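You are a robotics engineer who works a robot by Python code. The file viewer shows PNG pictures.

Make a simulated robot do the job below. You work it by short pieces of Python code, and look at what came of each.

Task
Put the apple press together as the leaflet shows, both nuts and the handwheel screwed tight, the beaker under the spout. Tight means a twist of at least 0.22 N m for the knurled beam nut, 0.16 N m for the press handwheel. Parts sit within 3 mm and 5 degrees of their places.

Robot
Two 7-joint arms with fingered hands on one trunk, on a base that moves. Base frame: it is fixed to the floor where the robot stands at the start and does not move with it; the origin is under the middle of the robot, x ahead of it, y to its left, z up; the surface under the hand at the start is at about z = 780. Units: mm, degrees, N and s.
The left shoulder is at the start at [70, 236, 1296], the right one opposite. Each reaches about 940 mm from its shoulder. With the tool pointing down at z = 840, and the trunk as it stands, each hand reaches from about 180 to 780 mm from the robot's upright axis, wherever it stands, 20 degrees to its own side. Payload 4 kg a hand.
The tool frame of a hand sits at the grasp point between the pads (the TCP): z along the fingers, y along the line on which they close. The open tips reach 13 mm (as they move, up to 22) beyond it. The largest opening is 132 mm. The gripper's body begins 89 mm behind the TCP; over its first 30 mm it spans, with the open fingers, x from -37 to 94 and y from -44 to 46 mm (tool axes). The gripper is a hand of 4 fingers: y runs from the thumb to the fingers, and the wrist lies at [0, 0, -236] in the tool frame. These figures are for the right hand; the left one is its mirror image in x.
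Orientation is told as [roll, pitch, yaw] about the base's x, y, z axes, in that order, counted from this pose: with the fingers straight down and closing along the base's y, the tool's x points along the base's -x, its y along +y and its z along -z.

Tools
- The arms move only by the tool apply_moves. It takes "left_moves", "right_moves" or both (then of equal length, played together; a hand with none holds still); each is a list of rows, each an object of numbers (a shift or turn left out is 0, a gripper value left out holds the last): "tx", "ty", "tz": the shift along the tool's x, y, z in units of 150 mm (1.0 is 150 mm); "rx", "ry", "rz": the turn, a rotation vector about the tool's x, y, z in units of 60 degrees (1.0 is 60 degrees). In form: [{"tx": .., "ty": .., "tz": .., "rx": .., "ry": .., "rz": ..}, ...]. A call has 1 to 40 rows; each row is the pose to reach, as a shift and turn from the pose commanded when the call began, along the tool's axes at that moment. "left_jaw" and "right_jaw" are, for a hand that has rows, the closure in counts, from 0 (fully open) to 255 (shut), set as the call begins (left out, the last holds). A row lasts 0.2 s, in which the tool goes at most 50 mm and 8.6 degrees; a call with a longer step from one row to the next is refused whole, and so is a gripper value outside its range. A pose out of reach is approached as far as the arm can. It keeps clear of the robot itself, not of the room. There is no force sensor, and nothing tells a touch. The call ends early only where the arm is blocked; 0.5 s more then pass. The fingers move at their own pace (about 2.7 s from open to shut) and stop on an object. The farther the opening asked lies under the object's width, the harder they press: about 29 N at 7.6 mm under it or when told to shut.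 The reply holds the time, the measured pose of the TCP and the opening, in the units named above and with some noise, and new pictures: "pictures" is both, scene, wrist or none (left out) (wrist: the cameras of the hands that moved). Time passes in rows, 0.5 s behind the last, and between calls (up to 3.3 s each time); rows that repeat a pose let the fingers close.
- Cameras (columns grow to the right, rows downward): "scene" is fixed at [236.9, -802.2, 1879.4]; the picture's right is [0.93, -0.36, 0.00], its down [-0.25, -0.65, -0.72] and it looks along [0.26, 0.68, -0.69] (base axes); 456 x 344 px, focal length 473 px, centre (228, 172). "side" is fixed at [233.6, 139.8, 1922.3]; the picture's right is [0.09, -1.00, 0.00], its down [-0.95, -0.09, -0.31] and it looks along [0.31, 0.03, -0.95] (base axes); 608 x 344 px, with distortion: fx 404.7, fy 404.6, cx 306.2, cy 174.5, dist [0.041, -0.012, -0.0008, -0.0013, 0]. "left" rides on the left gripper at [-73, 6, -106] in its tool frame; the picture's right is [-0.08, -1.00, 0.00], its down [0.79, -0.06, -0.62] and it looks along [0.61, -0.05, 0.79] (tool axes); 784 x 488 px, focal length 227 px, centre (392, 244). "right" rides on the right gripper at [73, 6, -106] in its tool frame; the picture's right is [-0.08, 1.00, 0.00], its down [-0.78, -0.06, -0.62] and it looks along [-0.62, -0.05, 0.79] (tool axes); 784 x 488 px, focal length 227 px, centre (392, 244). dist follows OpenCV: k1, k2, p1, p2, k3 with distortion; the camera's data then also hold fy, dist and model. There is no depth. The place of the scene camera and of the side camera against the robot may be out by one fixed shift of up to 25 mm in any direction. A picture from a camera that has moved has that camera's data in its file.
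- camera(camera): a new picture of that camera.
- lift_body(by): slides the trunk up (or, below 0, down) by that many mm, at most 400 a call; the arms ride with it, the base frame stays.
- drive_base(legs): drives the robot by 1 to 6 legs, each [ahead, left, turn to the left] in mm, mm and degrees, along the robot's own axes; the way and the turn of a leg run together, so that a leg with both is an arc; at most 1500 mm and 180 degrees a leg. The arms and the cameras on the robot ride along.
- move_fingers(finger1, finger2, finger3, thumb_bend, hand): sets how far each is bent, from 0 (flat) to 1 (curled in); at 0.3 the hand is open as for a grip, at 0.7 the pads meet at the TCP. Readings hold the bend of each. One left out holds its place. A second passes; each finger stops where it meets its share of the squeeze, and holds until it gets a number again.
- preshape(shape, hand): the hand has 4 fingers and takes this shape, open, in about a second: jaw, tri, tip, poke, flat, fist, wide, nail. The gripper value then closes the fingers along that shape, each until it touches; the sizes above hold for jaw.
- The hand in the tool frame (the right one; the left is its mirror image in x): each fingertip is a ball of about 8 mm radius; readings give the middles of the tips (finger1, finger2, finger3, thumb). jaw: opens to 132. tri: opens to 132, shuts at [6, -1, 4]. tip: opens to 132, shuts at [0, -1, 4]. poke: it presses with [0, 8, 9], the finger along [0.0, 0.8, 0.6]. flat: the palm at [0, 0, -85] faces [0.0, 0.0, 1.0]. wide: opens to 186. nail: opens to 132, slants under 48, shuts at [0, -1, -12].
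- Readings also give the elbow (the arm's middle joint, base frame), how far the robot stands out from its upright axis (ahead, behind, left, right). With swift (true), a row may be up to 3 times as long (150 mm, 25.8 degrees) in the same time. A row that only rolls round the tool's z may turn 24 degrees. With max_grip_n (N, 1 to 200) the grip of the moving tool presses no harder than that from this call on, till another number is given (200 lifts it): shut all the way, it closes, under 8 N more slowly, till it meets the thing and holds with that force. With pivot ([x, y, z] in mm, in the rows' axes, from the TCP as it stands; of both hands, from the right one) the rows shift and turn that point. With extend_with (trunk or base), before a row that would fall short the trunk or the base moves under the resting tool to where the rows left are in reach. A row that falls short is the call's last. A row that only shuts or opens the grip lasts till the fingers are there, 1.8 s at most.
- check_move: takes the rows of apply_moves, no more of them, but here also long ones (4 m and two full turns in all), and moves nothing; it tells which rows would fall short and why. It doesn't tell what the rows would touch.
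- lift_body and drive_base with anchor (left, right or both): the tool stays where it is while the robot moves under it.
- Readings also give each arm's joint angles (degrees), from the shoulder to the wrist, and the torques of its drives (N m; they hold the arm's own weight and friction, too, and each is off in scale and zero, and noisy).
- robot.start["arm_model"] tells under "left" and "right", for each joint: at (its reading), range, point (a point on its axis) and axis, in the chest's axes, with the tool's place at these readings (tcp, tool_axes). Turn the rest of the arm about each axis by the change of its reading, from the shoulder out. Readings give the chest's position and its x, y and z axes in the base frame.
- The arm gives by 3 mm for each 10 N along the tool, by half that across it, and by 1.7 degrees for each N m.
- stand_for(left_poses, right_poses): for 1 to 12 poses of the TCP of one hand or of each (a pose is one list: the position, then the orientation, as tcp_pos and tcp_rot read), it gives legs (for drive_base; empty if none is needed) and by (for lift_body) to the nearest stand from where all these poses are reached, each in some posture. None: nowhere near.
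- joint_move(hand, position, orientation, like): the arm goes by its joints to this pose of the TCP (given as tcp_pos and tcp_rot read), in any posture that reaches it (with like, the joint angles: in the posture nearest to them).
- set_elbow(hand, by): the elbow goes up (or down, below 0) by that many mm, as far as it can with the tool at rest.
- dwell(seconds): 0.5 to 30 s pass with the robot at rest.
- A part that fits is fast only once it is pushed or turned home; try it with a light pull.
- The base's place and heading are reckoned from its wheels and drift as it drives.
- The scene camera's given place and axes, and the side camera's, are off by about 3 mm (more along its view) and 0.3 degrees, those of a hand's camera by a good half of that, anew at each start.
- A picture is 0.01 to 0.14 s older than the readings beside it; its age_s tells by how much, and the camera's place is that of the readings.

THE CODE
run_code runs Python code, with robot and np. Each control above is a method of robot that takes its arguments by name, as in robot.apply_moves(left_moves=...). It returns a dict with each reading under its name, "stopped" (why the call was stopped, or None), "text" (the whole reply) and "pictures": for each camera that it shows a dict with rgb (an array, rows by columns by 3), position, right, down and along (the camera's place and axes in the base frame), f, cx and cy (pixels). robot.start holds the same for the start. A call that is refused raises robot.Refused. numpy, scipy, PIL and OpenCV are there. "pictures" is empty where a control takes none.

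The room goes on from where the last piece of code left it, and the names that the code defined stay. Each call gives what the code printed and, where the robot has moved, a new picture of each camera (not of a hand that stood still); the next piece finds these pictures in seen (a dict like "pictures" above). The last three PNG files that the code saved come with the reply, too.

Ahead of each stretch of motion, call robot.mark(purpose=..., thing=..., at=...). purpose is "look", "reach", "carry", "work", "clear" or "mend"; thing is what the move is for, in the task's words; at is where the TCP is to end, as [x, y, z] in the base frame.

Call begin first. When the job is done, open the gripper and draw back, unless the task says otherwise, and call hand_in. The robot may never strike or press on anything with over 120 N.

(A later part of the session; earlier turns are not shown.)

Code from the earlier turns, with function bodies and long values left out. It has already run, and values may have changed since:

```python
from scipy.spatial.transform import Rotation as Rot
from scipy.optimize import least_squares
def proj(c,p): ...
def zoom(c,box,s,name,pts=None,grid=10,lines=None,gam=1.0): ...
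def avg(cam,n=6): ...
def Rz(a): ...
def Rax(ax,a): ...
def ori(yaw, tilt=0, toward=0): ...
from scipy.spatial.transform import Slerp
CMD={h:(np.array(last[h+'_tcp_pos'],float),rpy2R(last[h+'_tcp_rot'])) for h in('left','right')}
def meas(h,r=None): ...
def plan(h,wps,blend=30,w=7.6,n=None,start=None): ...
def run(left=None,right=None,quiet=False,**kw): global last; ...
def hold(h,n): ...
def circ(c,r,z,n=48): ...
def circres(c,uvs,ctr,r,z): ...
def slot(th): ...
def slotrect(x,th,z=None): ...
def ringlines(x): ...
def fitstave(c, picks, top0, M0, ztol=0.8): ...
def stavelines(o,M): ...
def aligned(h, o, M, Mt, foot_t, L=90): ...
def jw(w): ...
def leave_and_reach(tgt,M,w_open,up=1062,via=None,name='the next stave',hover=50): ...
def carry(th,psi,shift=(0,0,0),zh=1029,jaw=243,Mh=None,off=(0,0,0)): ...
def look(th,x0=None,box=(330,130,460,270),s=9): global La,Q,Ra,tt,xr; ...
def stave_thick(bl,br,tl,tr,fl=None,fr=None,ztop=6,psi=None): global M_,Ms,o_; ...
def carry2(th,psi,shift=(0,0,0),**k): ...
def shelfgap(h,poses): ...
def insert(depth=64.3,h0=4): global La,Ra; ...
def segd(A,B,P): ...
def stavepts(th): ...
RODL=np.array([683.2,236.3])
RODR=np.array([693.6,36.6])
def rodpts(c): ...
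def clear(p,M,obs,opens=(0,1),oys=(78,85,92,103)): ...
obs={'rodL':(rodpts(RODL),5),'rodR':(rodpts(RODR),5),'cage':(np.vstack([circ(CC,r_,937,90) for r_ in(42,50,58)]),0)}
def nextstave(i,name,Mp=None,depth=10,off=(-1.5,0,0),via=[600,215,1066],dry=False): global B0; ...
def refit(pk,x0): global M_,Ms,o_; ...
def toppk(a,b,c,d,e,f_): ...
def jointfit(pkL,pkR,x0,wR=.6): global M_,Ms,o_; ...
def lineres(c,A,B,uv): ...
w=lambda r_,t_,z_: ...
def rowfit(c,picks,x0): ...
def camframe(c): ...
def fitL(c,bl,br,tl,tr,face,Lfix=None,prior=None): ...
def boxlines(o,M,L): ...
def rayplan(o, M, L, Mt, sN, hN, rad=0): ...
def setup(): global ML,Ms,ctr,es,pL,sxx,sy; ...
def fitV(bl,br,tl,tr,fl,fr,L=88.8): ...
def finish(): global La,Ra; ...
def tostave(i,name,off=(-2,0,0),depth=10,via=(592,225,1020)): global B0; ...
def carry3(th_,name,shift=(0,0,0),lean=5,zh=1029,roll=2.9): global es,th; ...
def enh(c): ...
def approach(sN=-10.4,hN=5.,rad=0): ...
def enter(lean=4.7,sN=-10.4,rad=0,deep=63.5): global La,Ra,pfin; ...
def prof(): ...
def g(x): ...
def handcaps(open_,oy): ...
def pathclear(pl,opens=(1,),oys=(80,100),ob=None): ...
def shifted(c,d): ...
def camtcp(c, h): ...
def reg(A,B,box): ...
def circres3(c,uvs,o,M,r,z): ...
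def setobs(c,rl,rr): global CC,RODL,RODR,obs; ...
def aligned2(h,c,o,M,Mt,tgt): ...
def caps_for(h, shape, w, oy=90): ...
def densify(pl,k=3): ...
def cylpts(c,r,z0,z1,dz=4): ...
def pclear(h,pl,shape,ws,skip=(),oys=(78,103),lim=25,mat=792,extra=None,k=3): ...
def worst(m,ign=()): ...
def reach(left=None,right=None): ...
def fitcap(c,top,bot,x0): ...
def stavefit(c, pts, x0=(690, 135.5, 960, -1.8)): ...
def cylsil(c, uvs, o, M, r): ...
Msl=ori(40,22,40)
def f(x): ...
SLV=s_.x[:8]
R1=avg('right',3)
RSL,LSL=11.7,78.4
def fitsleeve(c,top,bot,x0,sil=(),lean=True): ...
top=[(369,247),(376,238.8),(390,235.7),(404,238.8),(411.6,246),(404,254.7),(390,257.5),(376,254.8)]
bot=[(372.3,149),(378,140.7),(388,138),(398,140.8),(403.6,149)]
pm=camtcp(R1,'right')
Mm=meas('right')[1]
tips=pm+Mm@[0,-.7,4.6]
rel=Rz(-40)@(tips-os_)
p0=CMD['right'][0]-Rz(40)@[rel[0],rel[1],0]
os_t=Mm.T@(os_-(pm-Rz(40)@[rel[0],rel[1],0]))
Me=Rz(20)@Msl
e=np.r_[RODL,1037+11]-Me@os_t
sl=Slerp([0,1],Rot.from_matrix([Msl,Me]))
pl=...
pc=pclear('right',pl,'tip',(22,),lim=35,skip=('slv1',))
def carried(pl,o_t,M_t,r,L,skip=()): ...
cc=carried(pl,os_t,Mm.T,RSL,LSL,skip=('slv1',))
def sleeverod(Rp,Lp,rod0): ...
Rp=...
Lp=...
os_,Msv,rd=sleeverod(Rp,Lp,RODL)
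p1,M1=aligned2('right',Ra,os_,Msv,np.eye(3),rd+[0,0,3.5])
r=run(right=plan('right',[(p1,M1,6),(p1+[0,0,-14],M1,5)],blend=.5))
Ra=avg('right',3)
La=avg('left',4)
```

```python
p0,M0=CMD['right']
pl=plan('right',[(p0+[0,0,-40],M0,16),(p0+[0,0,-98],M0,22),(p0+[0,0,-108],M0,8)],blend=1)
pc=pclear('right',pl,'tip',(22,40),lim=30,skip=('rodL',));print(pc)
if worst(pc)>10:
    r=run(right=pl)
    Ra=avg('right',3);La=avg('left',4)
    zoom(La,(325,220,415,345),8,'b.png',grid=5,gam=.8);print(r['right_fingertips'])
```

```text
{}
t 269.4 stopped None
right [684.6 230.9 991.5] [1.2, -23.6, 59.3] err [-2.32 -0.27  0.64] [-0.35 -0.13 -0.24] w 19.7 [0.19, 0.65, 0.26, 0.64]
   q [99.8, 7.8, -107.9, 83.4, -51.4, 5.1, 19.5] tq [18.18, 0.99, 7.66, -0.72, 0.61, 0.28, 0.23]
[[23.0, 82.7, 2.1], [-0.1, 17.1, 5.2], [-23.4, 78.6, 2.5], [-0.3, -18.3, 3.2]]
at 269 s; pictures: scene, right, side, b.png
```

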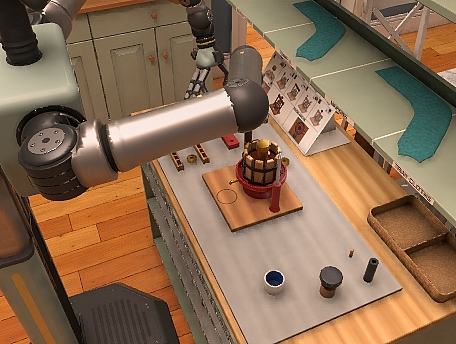

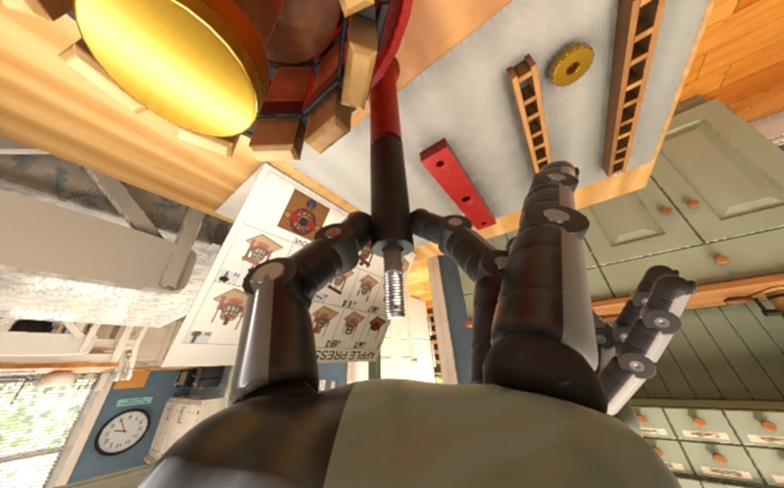

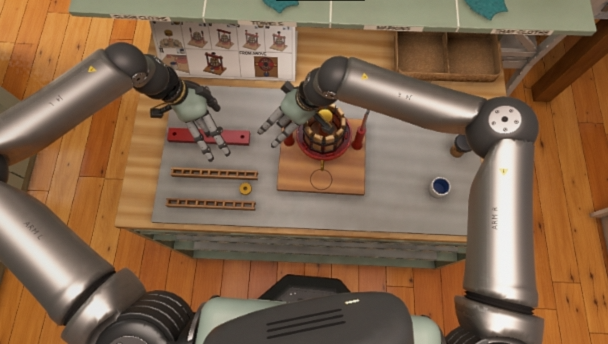

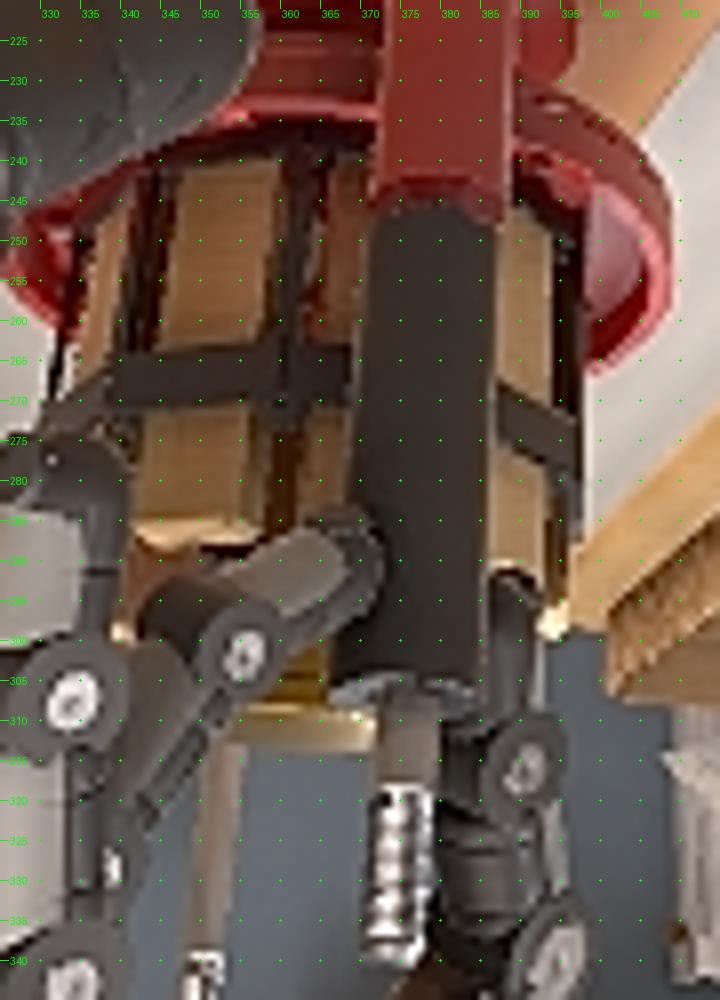

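```python
p0,M0=CMD['right']
r=run(right=[(p0+[.4,0,-4],M0)],quiet=True)
obs['slvL']=(cylpts(RODL,11.7,917,997),0)
p0,M0=CMD['right']
ts=np.r_[SLV[2:4],SLV[4]+SLV[5]-14]+[0,-.5,0]-Msl@[0,-.7,4.4];pres=ts+[-8,-6,42]
sl=Slerp([0,1],Rot.from_matrix([M0,Msl]))
pl=hold('right',2)+plan('right',[(p0+[0,0,25],M0,14),(p0+[-6,-12,85],M0),([700,60,1084],sl(.5).as_matrix()),([750,-95,1070],Msl),(pres+[-25,10,65],Msl),(pres,Msl,25),(ts+[-3,-2,22],Msl,20),(ts,Msl,12)],blend=25)
obs['peg1']=(cylpts(SLV[:2],5,791,815),0)
pc=pclear('right',pl[2:],'tip',(40,),lim=35);print(len(pl),pc)
if worst(pc,('slvL','slv2'))>10 and reach(right=pl):
    robot.mark(purpose="reach",thing="second black sleeve",at=ts.round().tolist())
    r=run(right=pl[:-3],right_jaw=jw(42));rest=pl[-3:]
    Rb=avg('right',3);La=avg('left',4)
    zoom(Rb,(330,90,460,260),6,'a.png',grid=10,gam=.55);zoom(La,(325,220,415,345),8,'b.png',grid=5,gam=.8)
```

```text
25 {'rodL': (12.9, 'f2_0', 0.0), 'slvL': (6.4, 'f2_0', 0.0), 'rodR': (25.8, 'f2_0', 8.0), 'slv2': (8.9, 'th_0', 20.3), 'wheel': (22.6, 'f23_1', 22.0)}
t 276.3 stopped None
right [ 819.1 -272.6  895.1] [0.0, -22.0, 39.9] err [-2.06 -0.55  0.28] [-0.   0.  -0.1] w 43.5 [0.03, 0.57, 0.01, 0.57]
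   q [89.5, 38.6, -119.1, 48.0, -44.8, 27.3, -17.7] tq [19.95, -0.82, 5.45, -1.88, 0.73, 0.11, 0.4]
at 276 s; pictures: scene, right, side, a.png, b.png
```

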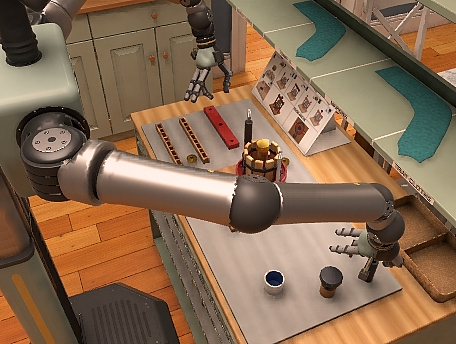

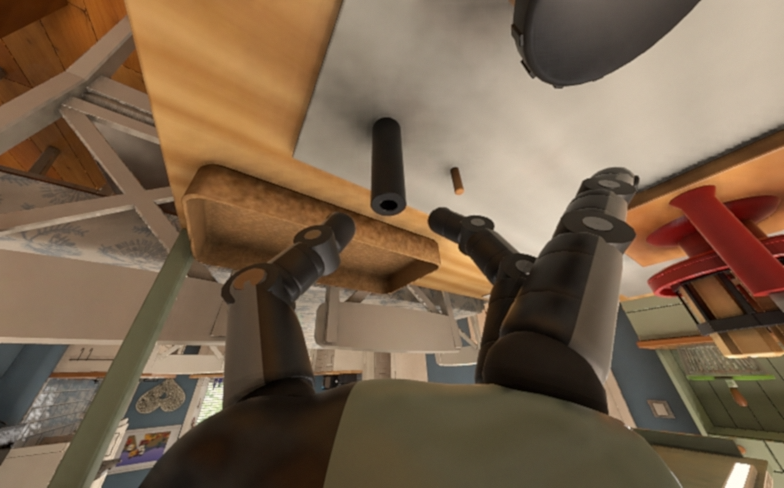

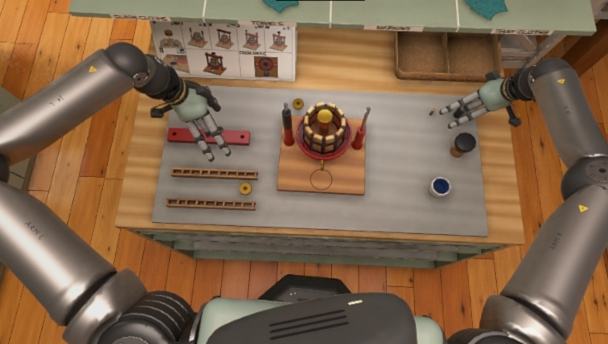

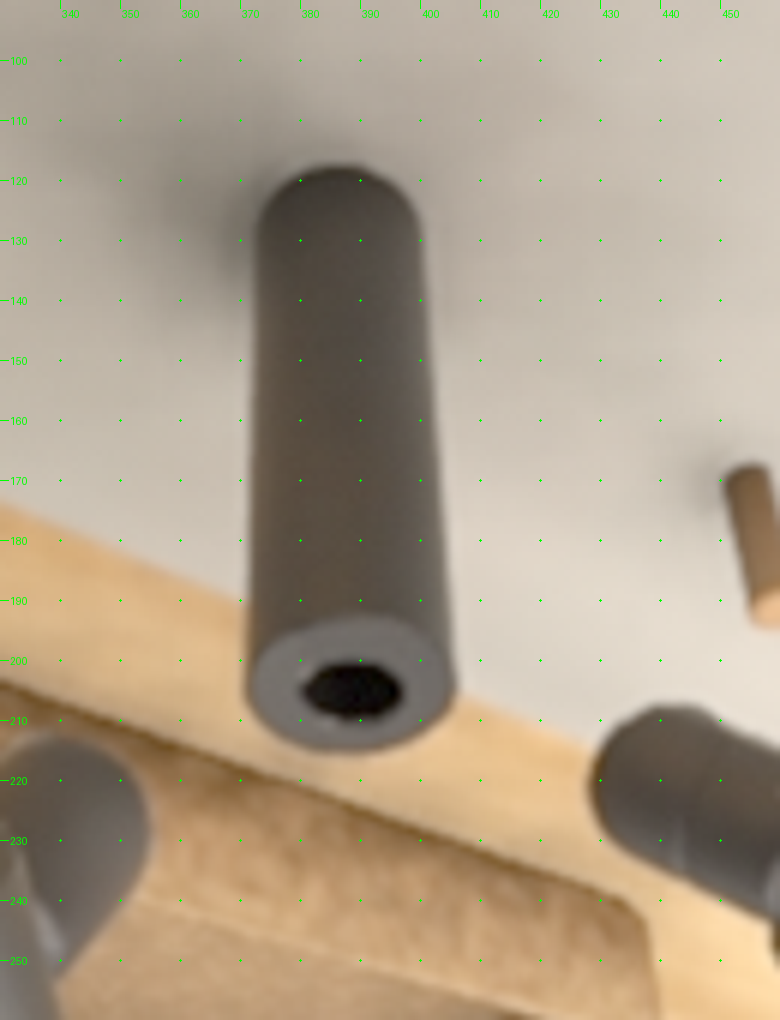

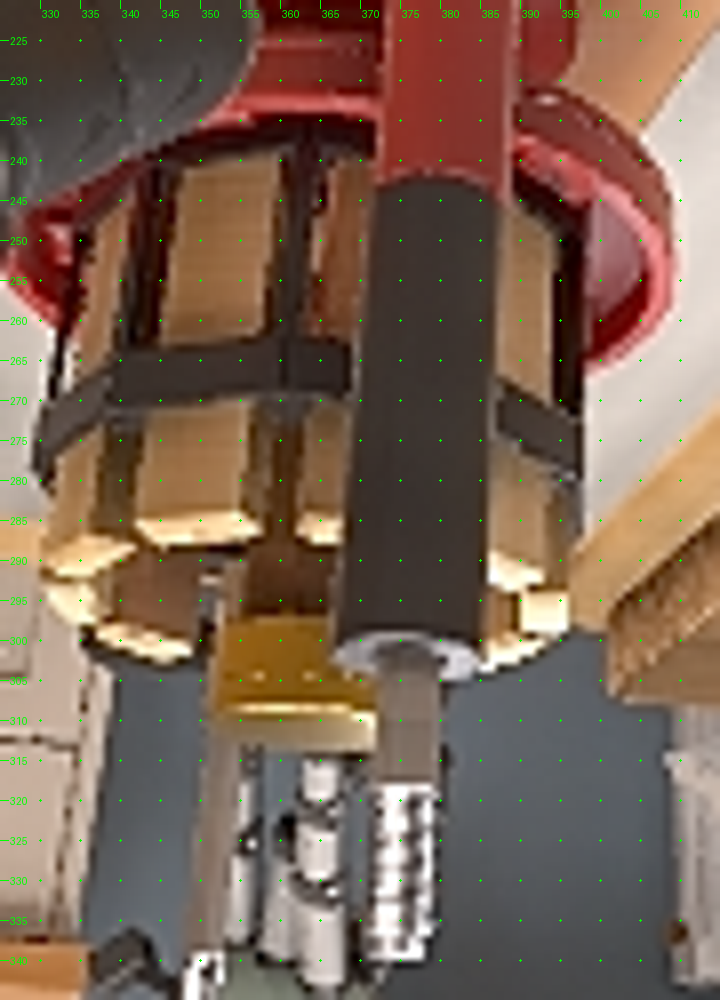

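```python
top=[(370.5,205),(377,195.5),(389,192.2),(400,195.5),(406.3,204),(400,212.7),(388,215.7),(377,213)];bot=[(372.7,128),(378,120.2),(386.5,117.2),(395,120),(400.2,128)]
os_,Msv=fitsleeve(Rb,top,bot,[829,-266,791],lean=False)
pm=camtcp(Rb,'right');print(pm-CMD['right'][0])
ts=os_+[0,0,LSL-14]+(CMD['right'][0]-pm)-Msl@[0,-.7,4.6]
pl=plan('right',[(ts+[-2,-1.5,18],Msl,18),(ts,Msl,12)],blend=6)
r=run(right=pl)
R1=avg('right',3)
zoom(R1,(330,110,460,270),6,'a.png',grid=10,gam=.55);print(r['right_fingertips'])
```

```text
sleeve [ 828.77 -267.75  790.85    0.      0.  ] 0.16177672704131088
[-0.12  0.23  0.45]
t 277.5 stopped None
right [ 825.2 -268.1  859.7] [0.1, -21.9, 39.9] err [-1.92  0.45  0.64] [ 0.01  0.14 -0.06] w 43.5 [0.03, 0.57, 0.01, 0.57]
   q [84.4, 34.5, -119.4, 40.4, -41.5, 29.6, -18.1] tq [20.7, 0.91, 4.98, -1.5, 0.83, 0.1, 0.32]
[[23.2, 99.8, -9.1], [0.1, 29.3, 4.4], [-23.3, 103.4, -13.0], [0.5, -30.5, 3.7]]
at 278 s; pictures: scene, right, side, a.png
```

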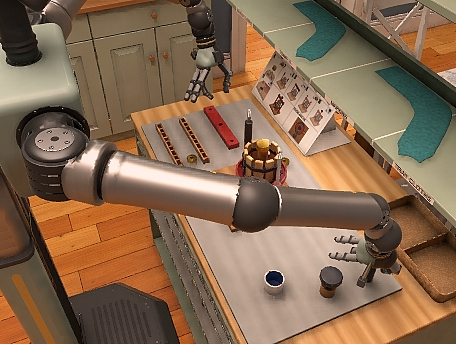

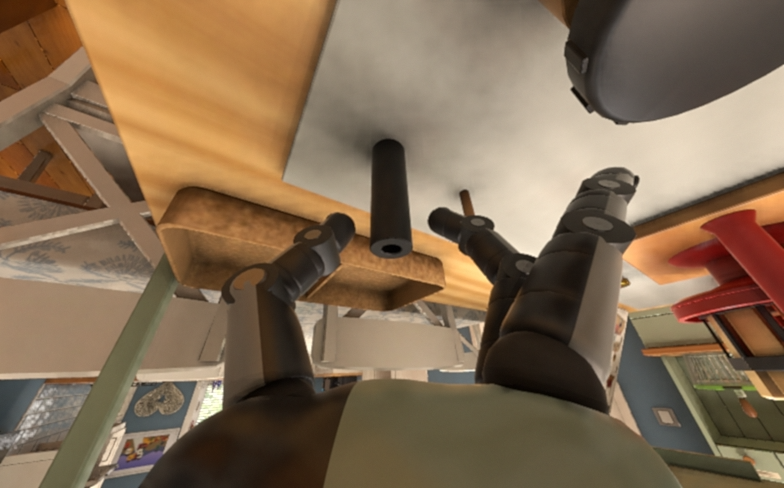

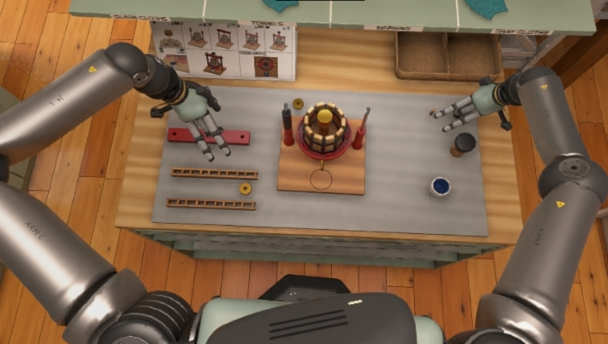

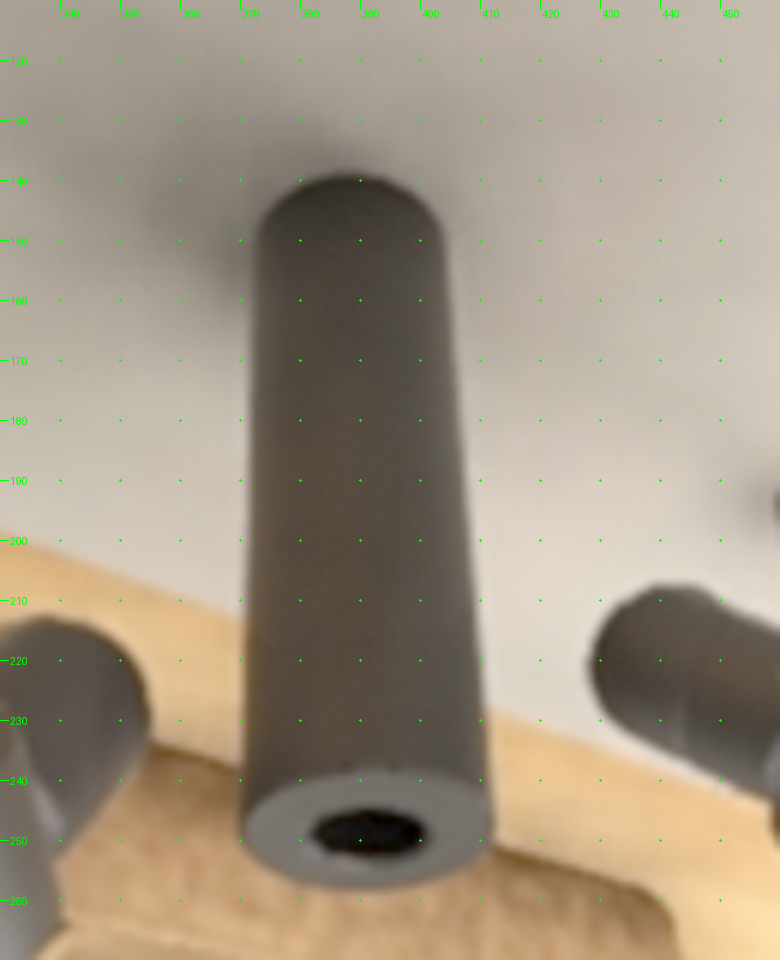

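```python
top=[(369.8,248.5),(377,240.5),(391,237.7),(405,240.5),(412.6,247.5),(405,255.8),(391,258.5),(377,255.8)];bot=[(372.7,149.5),(378.5,141.3),(388.3,138.5),(398.5,141.3),(404.2,149.5)]
os_,Msv=fitsleeve(R1,top,bot,[828,-267,791],lean=False)
pm=camtcp(R1,'right');Mm=meas('right')[1];tips=pm+Mm@[0,-.7,4.6];rel=Rz(-40)@(tips-os_);print('tips rel',rel)
p0=CMD['right'][0]-Rz(40)@[rel[0],rel[1],0]*.7
os_t=Mm.T@(os_-(pm-Rz(40)@[rel[0],rel[1],0]))
Me=Rz(85)@Rax([1,0,0],1.3)@Rz(-40)@Msl
e=np.r_[RODR+[1,0],1040+9]-Me@os_t
sl=Slerp([0,1],Rot.from_matrix([Msl,Me]))
pl=plan('right',[(p0+[0,0,30],Msl,13),(p0+[0,0,62],Msl,30),([775,-200,1015],sl(.15).as_matrix()),([712,-40,1140],sl(.9).as_matrix()),(e+[0,-3,20],Me),(e,Me,12)],blend=25,start=(p0,Msl))
pc=pclear('right',pl,'tip',(22,),lim=35,skip=('slv2',));print(len(pl),pc,e)
cc=carried(pl,os_t,Mm.T,RSL,LSL,skip=('slv2',));print(cc)
print('seat',pclear('right',[(e-[0,0,133],Me)],'tip',(22,40),lim=25,skip=('rodR',)))
if worst(pc)>12 and min(cc.values())>8 and reach(right=pl):
    r=run(right=[(p0,Msl)]*3,right_jaw=jw(15),max_grip_n=15);print(r['right_fingertips'])
    if 17<r['right_width']<26:
        del obs['slv2']
        robot.mark(purpose="carry",thing="second black sleeve onto the right rod",at=(e-[0,0,133]).round().tolist())
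        r=run(right=pl+[pl[-1]])
        Ra=avg('right',3);La=avg('left',4)
        zoom(Ra,(340,70,440,270),6,'a.png',grid=10,gam=.55);zoom(La,(325,320,375,400),13,'b.png',grid=5,gam=.7);print(r['right_fingertips'])
```

```text
sleeve [ 827.81 -267.54  792.06    0.      0.  ] 0.2770416414823208
tips rel [ 0.75 -0.15 62.64]
17 {'wheel': (24.6, 'f23_1', 0.0), 'shelf': (33.3, 'body', 3.0)} [ 695.15   33.71 1115.91]
{'rodR': 12.0}
seat {}
t 280.0 stopped None
right [ 825.  -268.4  860.1] [0.2, -22.0, 39.9] err [-1.65  0.4   1.04] [ 0.14  0.12 -0.03] w 22.5 [0.21, 0.66, 0.26, 0.63]
   q [84.5, 34.7, -119.3, 40.8, -41.5, 29.4, -18.1] tq [20.64, 0.48, 5.38, -1.42, 0.92, 0.2, 0.38]
[[23.6, 84.5, 0.9], [0.1, 15.6, 4.2], [-23.1, 78.4, 3.2], [0.1, -18.9, 1.3]]
t 284.7 stopped None
right [ 692.2   34.2 1115.4] [1.2, -22.0, 84.5] err [-2.95  0.49 -0.51] [-0.01 -0.19 -0.05] w 22.5 [0.26, 0.66, 0.26, 0.63]
   q [116.3, 30.1, -112.4, 87.2, -60.6, 33.4, -20.0] tq [17.83, -2.16, 8.26, -3.02, 0.98, 0.35, 0.28]
[[23.6, 77.9, 4.5], [0.1, 15.6, 4.2], [-23.1, 78.4, 3.2], [0.1, -18.9, 1.3]]
at 285 s; pictures: scene, right, side, a.png, b.png
```

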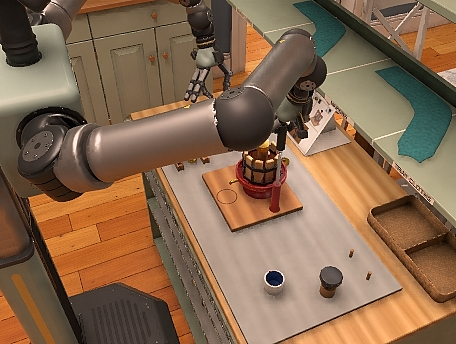

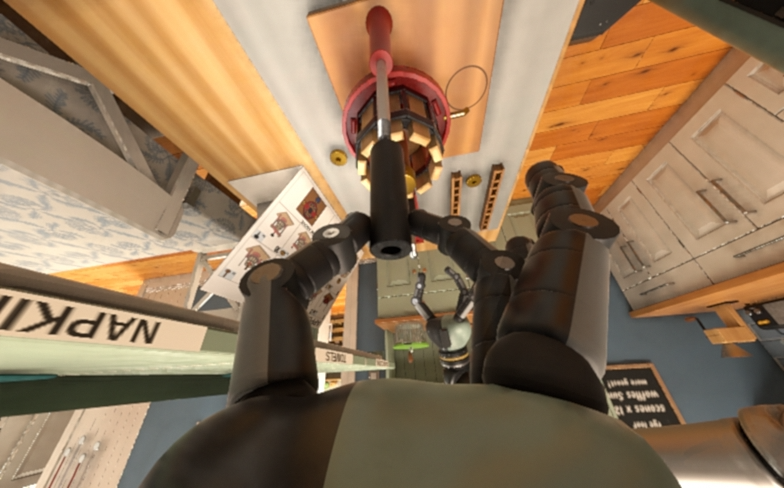

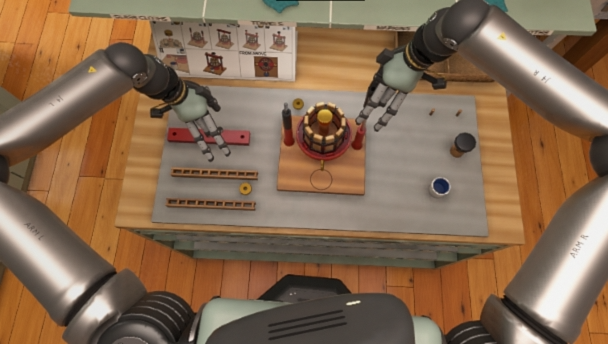

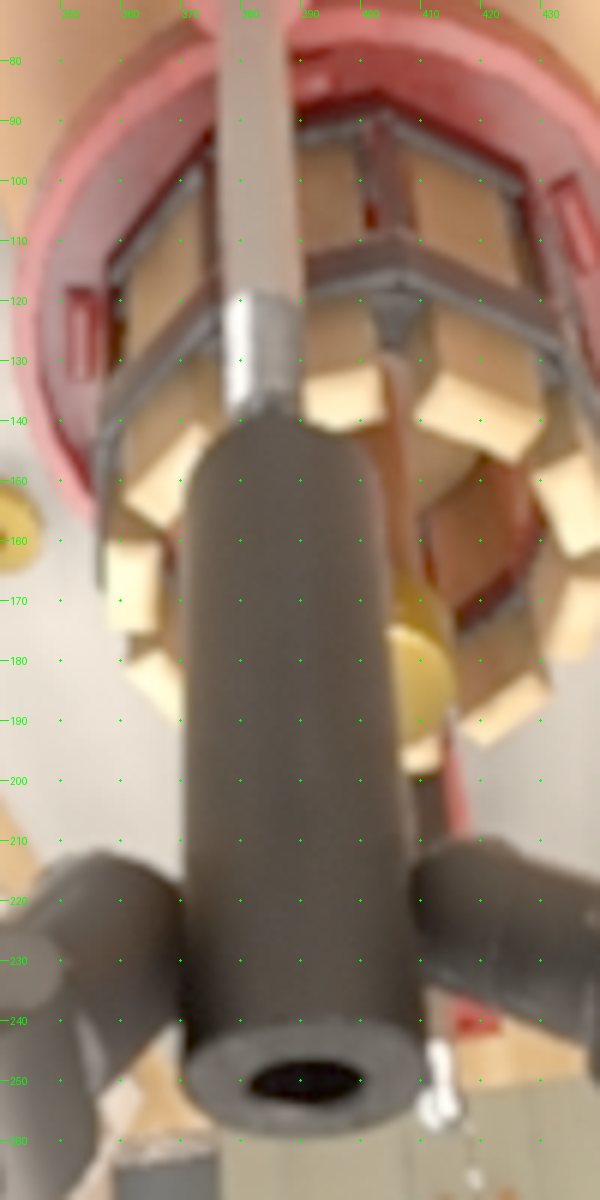

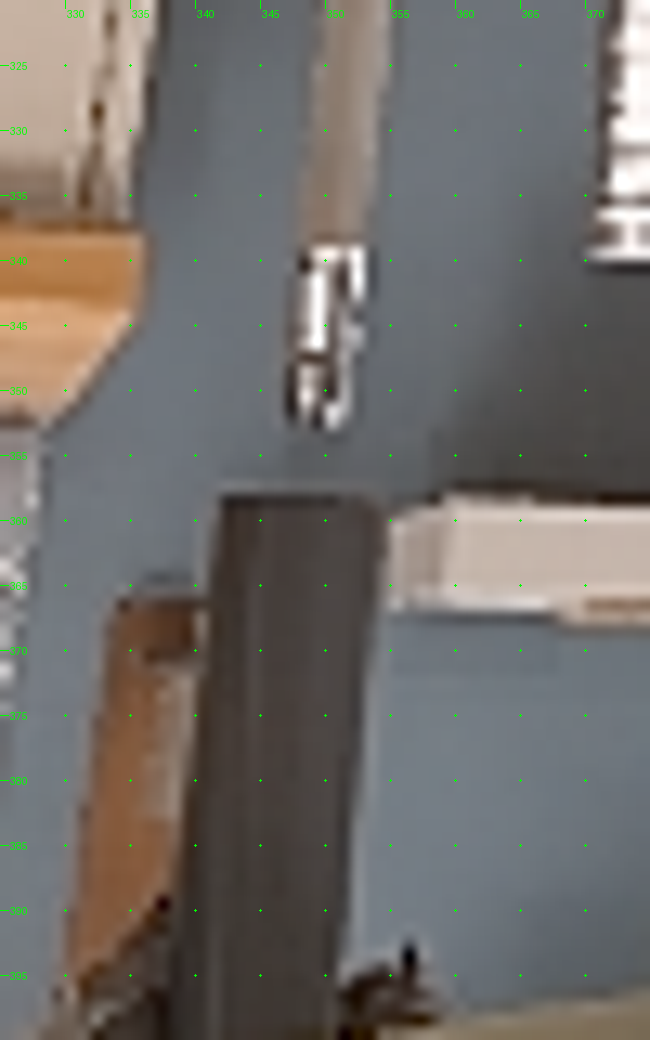

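```python
zoom(Ra,(365,105,410,160),18,'a.png',grid=5,gam=.55)
zoom(Ra,(362,232,418,265),16,'b.png',grid=5,gam=.5)
I=La['rgb'].mean(2)
print(np.arange(344,358))
for v in range(336,361): print(v,I[v,344:358].round().astype(int))
```

```text
[344 345 346 347 348 349 350 351 352 353 354 355 356 357]
336 [ 81  81  82  80  85  85  88 104 100  77  79  83  83  83]
337 [ 82  83  83  80  86  87  87 100  98  78  79  82  82  82]
338 [83 83 83 82 84 74 74 85 86 78 79 81 81 81]
339 [ 83  83  84  75  59 200 241 149 243  60  78  81  80  80]
340 [ 83  83  84  83  18 148 125  61 236  54  76  79  80  78]
341 [ 82  82  83  69 107 254  96  34 255  55  75  79  79  78]
342 [ 82  82  82  67 112 254 104  45 192  60  76  79  78  78]
343 [ 82  82  82  65 121 253 104  84  89  70  77  78  78  77]
344 [ 82  82  82  65 130 254  76 113  57  72  77  78  77  76]
345 [ 81  81  80  54 105 254  67 140 147  66  75  75  76  75]
346 [ 81  81  82  63 151 255  61 116 121  67  75  75  76  74]
347 [ 80  80  83  66  36  36  52 134  62  72  75  74  74  73]
348 [ 81  81  84  35 158 100  47 109  67  72  73  73  73  72]
349 [ 80  81  76  30 155  78  29 125  67  73  72  72  71  71]
350 [ 80  80  77  19 222  85  33 140  63  72  71  72  71  70]
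351 [ 79  80  76  17 123  47 195 144  62  71  71  70  69  69]
352 [ 78  76  84  46  75  24 161  85  64  70  70  69  68  69]
353 [76 75 75 68 64 58 57 57 69 69 68 71 70 68]
354 [76 75 72 60 59 61 60 64 69 68 67 67 66 65]
355 [71 72 67 61 60 62 62 65 66 66 65 64 63 63]
356 [68 67 66 61 60 62 62 65 65 65 65 62 62 61]
357 [82 72 73 67 68 69 70 69 69 69 66 62 61 58]
358 [18 25 24 25 25 29 26 43 41 54 62 51 52 46]
359 [ 26  37  34  34  36  38  41  39  37  36  51  65  95 129]
360 [ 28  37  35  35  36  38  41  40  39  36  55 149 135 128]
at 285 s; pictures: a.png, b.png
```

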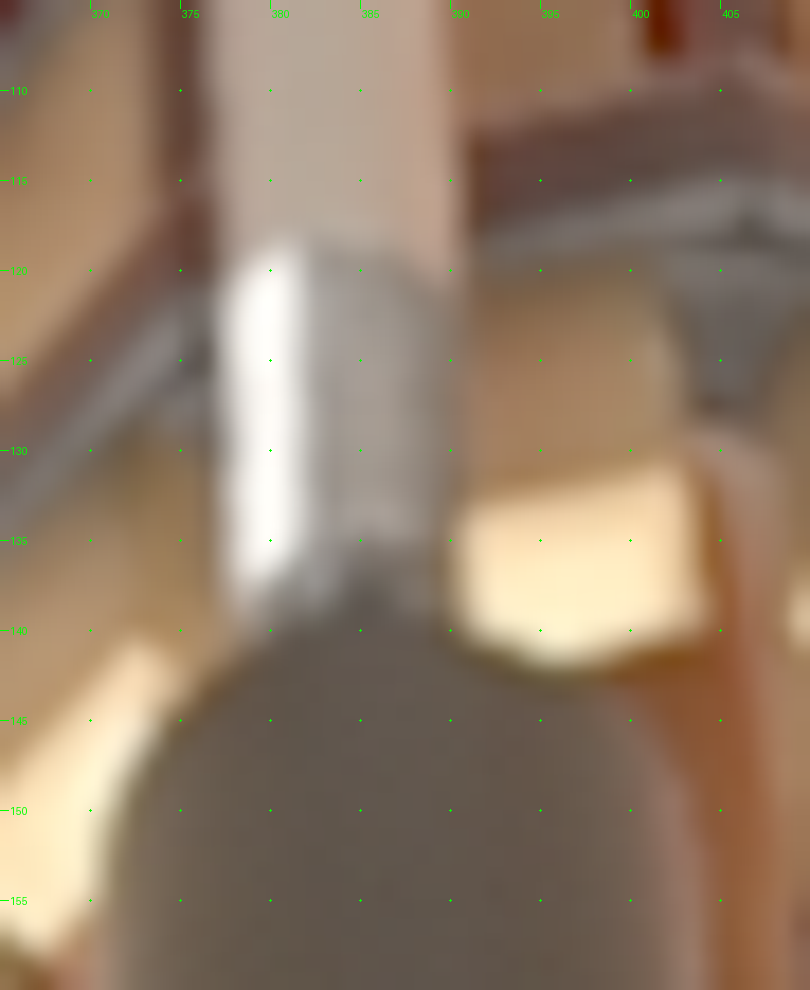

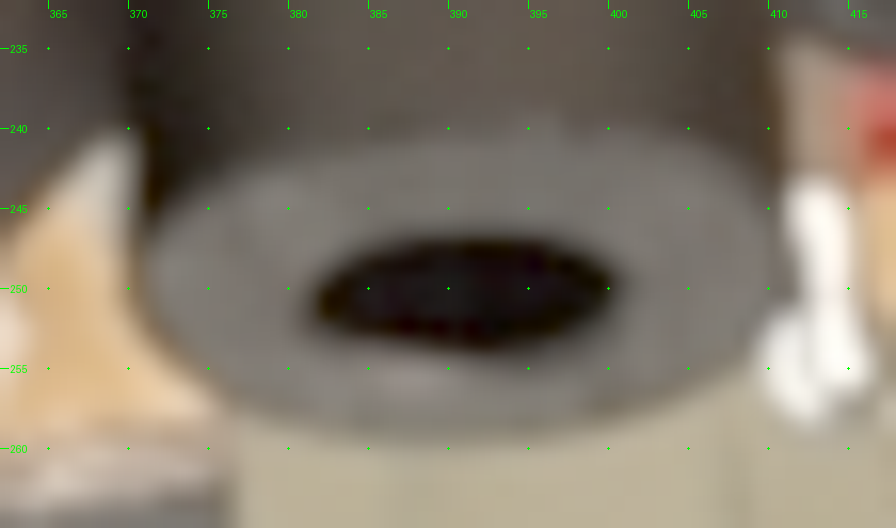

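```python
Rp=dict(top=[(369.8,249),(377,242.5),(391,239.6),(404,240.7),(411.3,249),(404,257.2),(390,259.9),(377,257.5)],bot=[(370.7,153),(375,144.3),(386,139.2),(392,141),(398,143.3),(403,152)],sil=[(370.4,190),(406.3,190),(370.3,205),(407.8,205)],
        rod=[(376.2,90),(388.8,90),(376.8,113),(390.1,113),(377.2,132),(390.8,132)],th=[(383.5,118.2)])
Lp=dict(sil=[(341.7,360),(354.3,360),(339.7,378),(352.6,378),(338.5,388),(351.5,388)],bot=[(348,357.6)],rod=[(348.7,330),(353.6,330),(347,348),(351.9,348)],tip=[(349.2,352.6)],th=[(350.3,338.5)])
os_,Msv,rd=sleeverod(Rp,Lp,RODR)
```

```text
[ 693.92   36.27 1046.91   -0.51    0.76  694.54   34.05 1038.82   24.61    0.85    1.29   -2.92    5.15   -0.13] rms 0.33
[[-0.2, -0.1, -0.1, 0.6, -0.7, 0.3, 0.4, -0.1], [-0.1, -0.0, 0.7, -0.5, 0.1, -0.0], [-0.2, -0.2, -0.3, -0.1], [0.2, 0.9, 0.3, 0.4, 0.4, -0.4], [-0.1], [-0.2, 0.0, -0.2, -0.1, -0.1, -0.4], [0.1], [-0.1, -0.3, -0.4, -0.2], [0.1], [-0.1], [0.1, 0.2, -0.4], [0.5, -0.3, 0.4]]
sleeve foot - rod tip [-0.62  2.22  8.09] +- [0.15 0.45 0.67]
at 285 s; pictures: none, as the robot has not moved
```

```python
print(circres(Ra,[(384,135.3)],rd[:2],5,rd[2]-1.2), proj(Ra,circ(rd[:2],5,rd[2]-1.2))[:,1].min())
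p1,M1=aligned2('right',Ra,os_,Msv,np.eye(3),rd+[0,.4,4])
print(p1-CMD['right'][0])
r=run(right=plan('right',[(p1,M1,6),(p1+[0,0,-14],M1,5)],blend=.5))
Ra=avg('right',3);La=avg('left',4)
zoom(Ra,(340,70,440,270),5,'a.png',grid=10,gam=.55);zoom(La,(325,320,375,400),11,'b.png',grid=5,gam=.7);print(r['right_fingertips'])
```

```text
[2.07] 137.3062277335027
[-0.27 -2.42 -4.11]
t 285.9 stopped None
right [ 693.9   31.5 1096.9] [0.7, -22.3, 84.7] err [-0.98  0.21 -0.89] [-0.27  0.08 -0.04] w 22.5 [0.26, 0.66, 0.26, 0.63]
   q [114.5, 31.1, -112.6, 88.1, -59.1, 31.2, -20.3] tq [18.9, -0.96, 8.63, -1.4, 0.95, 0.17, 0.22]
[[23.6, 77.9, 4.5], [0.1, 15.6, 4.2], [-23.1, 78.4, 3.2], [0.1, -18.9, 1.3]]
at 286 s; pictures: scene, right, side, a.png, b.png
```

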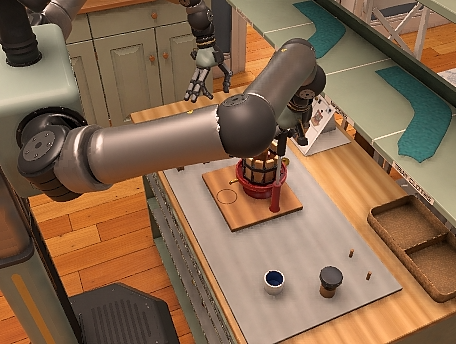

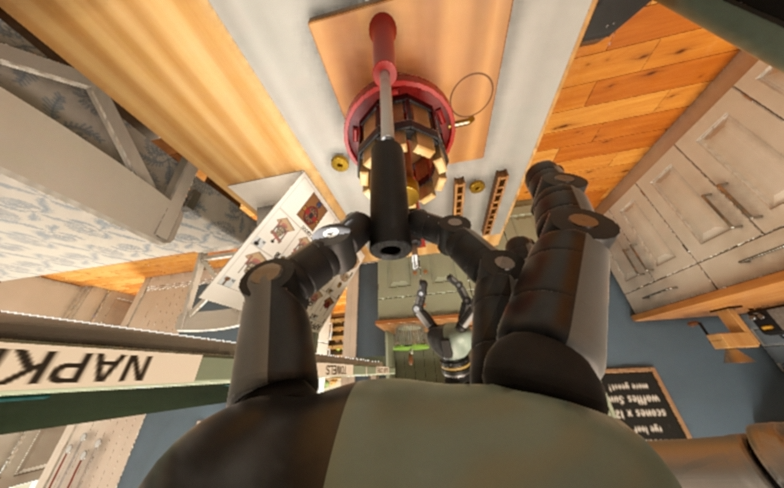

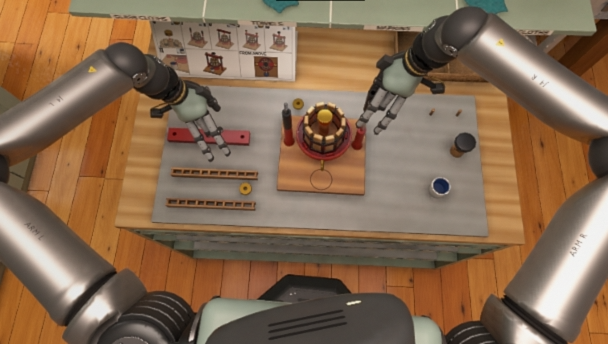

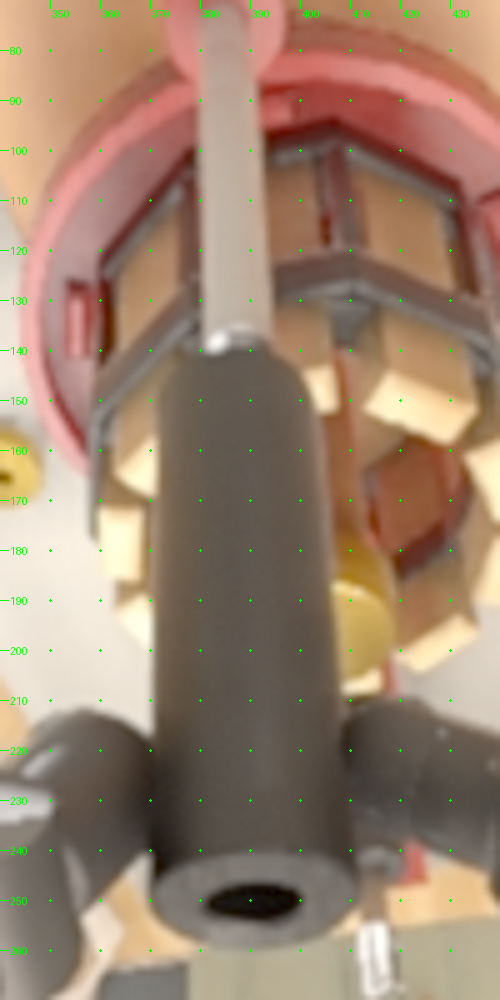

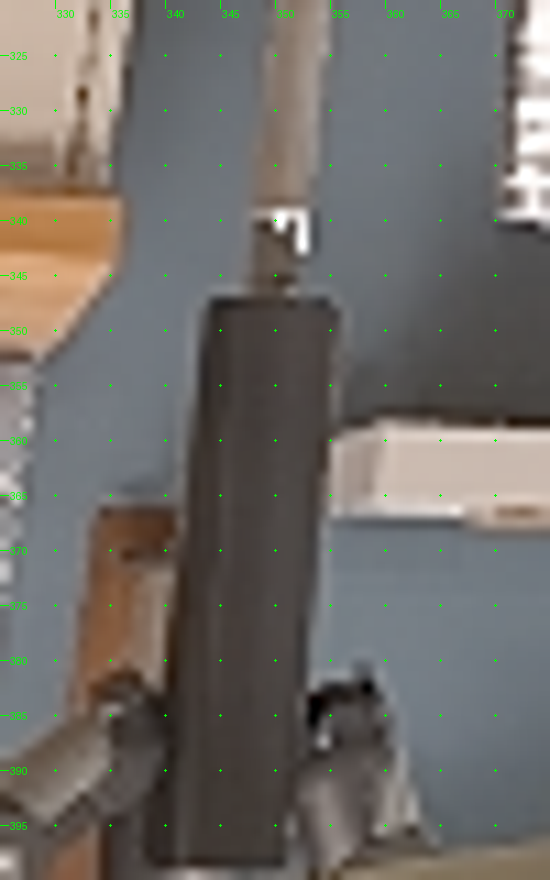

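```python
p0,M0=CMD['right']
pl=plan('right',[(p0+[0,0,-40],M0,16),(p0+[0,0,-102],M0,22),(p0+[0,0,-112.5],M0,8)],blend=1)
pc=pclear('right',pl,'tip',(22,40),lim=30,skip=('rodR',));print(pc)
if worst(pc)>10:
    r=run(right=pl)
    Ra=avg('right',3)
    zoom(Ra,(320,110,480,340),4.5,'a.png',grid=10,gam=.6);print(r['right_fingertips'])
am=robot.start['arm_model']
for h in('left','right'): print(h,[j['range'] for j in (am[h]['joints'] if 'joints' in am[h] else [])] or am[h].keys())
```

```text
{}
t 288.0 stopped None
right [693.5  31.3 985.7] [0.7, -22.3, 84.7] err [-1.38  0.01  0.41] [-0.27  0.08 -0.04] w 22.5 [0.26, 0.66, 0.26, 0.63]
   q [103.0, 31.0, -114.6, 87.5, -51.9, 22.2, -22.8] tq [19.05, -1.16, 8.78, -1.15, 1.04, 0.0, 0.24]
[[23.6, 77.9, 4.5], [0.1, 15.6, 4.2], [-23.1, 78.4, 3.2], [0.1, -18.9, 1.3]]
left dict_keys(['at', 'range', 'point', 'axis', 'slides', 'tcp', 'tool_axes'])
right dict_keys(['at', 'range', 'point', 'axis', 'slides', 'tcp', 'tool_axes'])
at 288 s; pictures: scene, right, side, a.png
```

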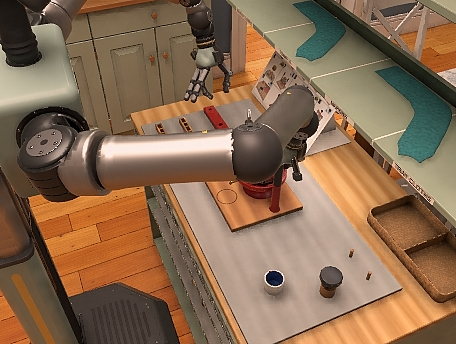

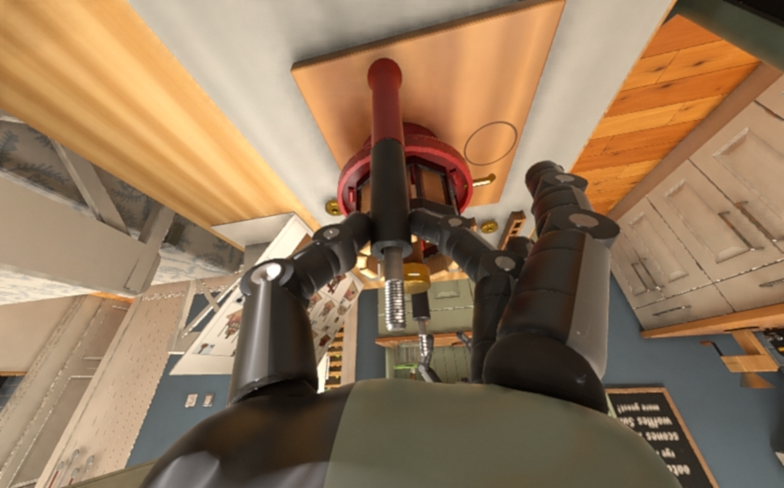

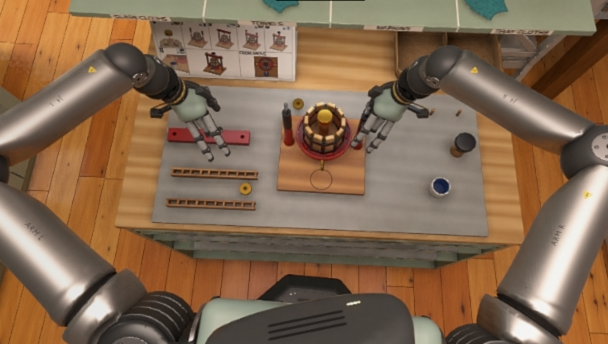

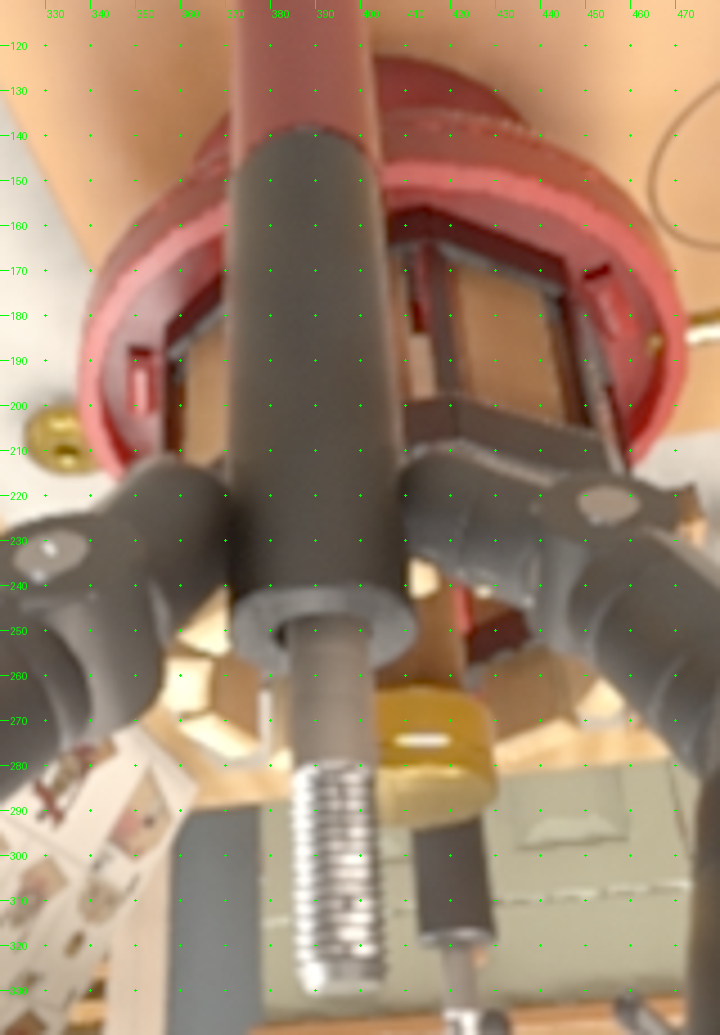

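```python
print(am['left']['range'],am['right']['range'])
setobs([690.8,135.3],[687.6,235.0],[694.4,34.6])
obs['rodL']=(np.c_[np.tile(RODL,(62,1)),np.linspace(917,1040,62)],5);obs['rodR']=(np.c_[np.tile(RODR,(62,1)),np.linspace(917,1040,62)],5)
obs['slvL']=(cylpts(RODL,11.7,917,996),0);obs['slvR']=(cylpts(RODR,11.7,917,996),0)
p0,M0=CMD['right'];Mo=ori(76,22,76)
plR=hold('right',2)+plan('right',[(p0+[0,-8,8],M0,12),(p0+[-4,-45,25],M0),([652,-118,1020],Mo)],blend=15)
pcR=pclear('right',plR[2:],'tip',(42,),lim=30);print(pcR)
Mb=ori(93);bc=np.array([682.3,470.9]);gb=np.r_[bc+20*np.array([np.cos(np.radians(93)),np.sin(np.radians(93))]),791+11+4.4]
plL=plan('left',[([668,455,935],Mb),(gb+[0,0,52],Mb,25)],blend=40)
pcL=pclear('left',plL,'jaw',(62,132),lim=30);print(pcL,len(plL),len(plR))
if worst(pcR,('slvR','rodR'))>10 and worst(pcR)>5 and worst(pcL)>10 and reach(plL,plR):
    robot.mark(purpose="reach",thing="red beam",at=gb.round().tolist())
    r=robot.preshape(shape='jaw',hand='left')
    r=run(plL,plR,left_jaw=jw(64),right_jaw=jw(44))
    Lb=avg('left',3);Ra=avg('right',4)
    zoom(Lb,(320,0,480,320),3.5,'a.png',grid=20,gam=.8);zoom(Ra,(335,215,455,345),8,'b.png',grid=10,gam=.8)
```

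```text
[[-66.0, 170.0], [-23.0, 147.0], [-147.0, 147.0], [2.0, 144.0], [-84.0, 84.0], [-115.0, 115.0], [-172.0, 172.0]] [[-66.0, 170.0], [-23.0, 147.0], [-147.0, 147.0], [2.0, 144.0], [-84.0, 84.0], [-115.0, 115.0], [-172.0, 172.0]]
{'rodR': (15.9, 'f2_0', 0.0), 'slvR': (9.4, 'f2_0', 0.0)}
{} 9 10
t 292.0 stopped None
left [682.1 489.9 859.3] [0.1, 0.1, 93.3] err [ 0.85 -0.97  0.9 ] [-0.11  0.09  0.3 ] w 63.2 [0.51, 0.51, 0.51, 0.51]
   q [94.6, 41.6, -123.7, 74.2, -61.0, 11.3, -52.3] tq [26.22, -2.46, 6.53, -3.1, 0.0, -0.02, 0.13]
right [ 649.8 -121.2 1020. ] [0.0, -21.9, 76.1] err [-2.2 -3.2  0. ] [-0.1   0.02  0.1 ] w 41.9 [0.01, 0.57, 0.01, 0.57]
   q [112.3, 54.4, -118.5, 101.5, -57.4, 20.8, -25.5] tq [15.12, -4.52, 8.5, -0.8, 0.68, 0.2, 0.2]
at 292 s; pictures: scene, right, left, side, a.png, b.png
```

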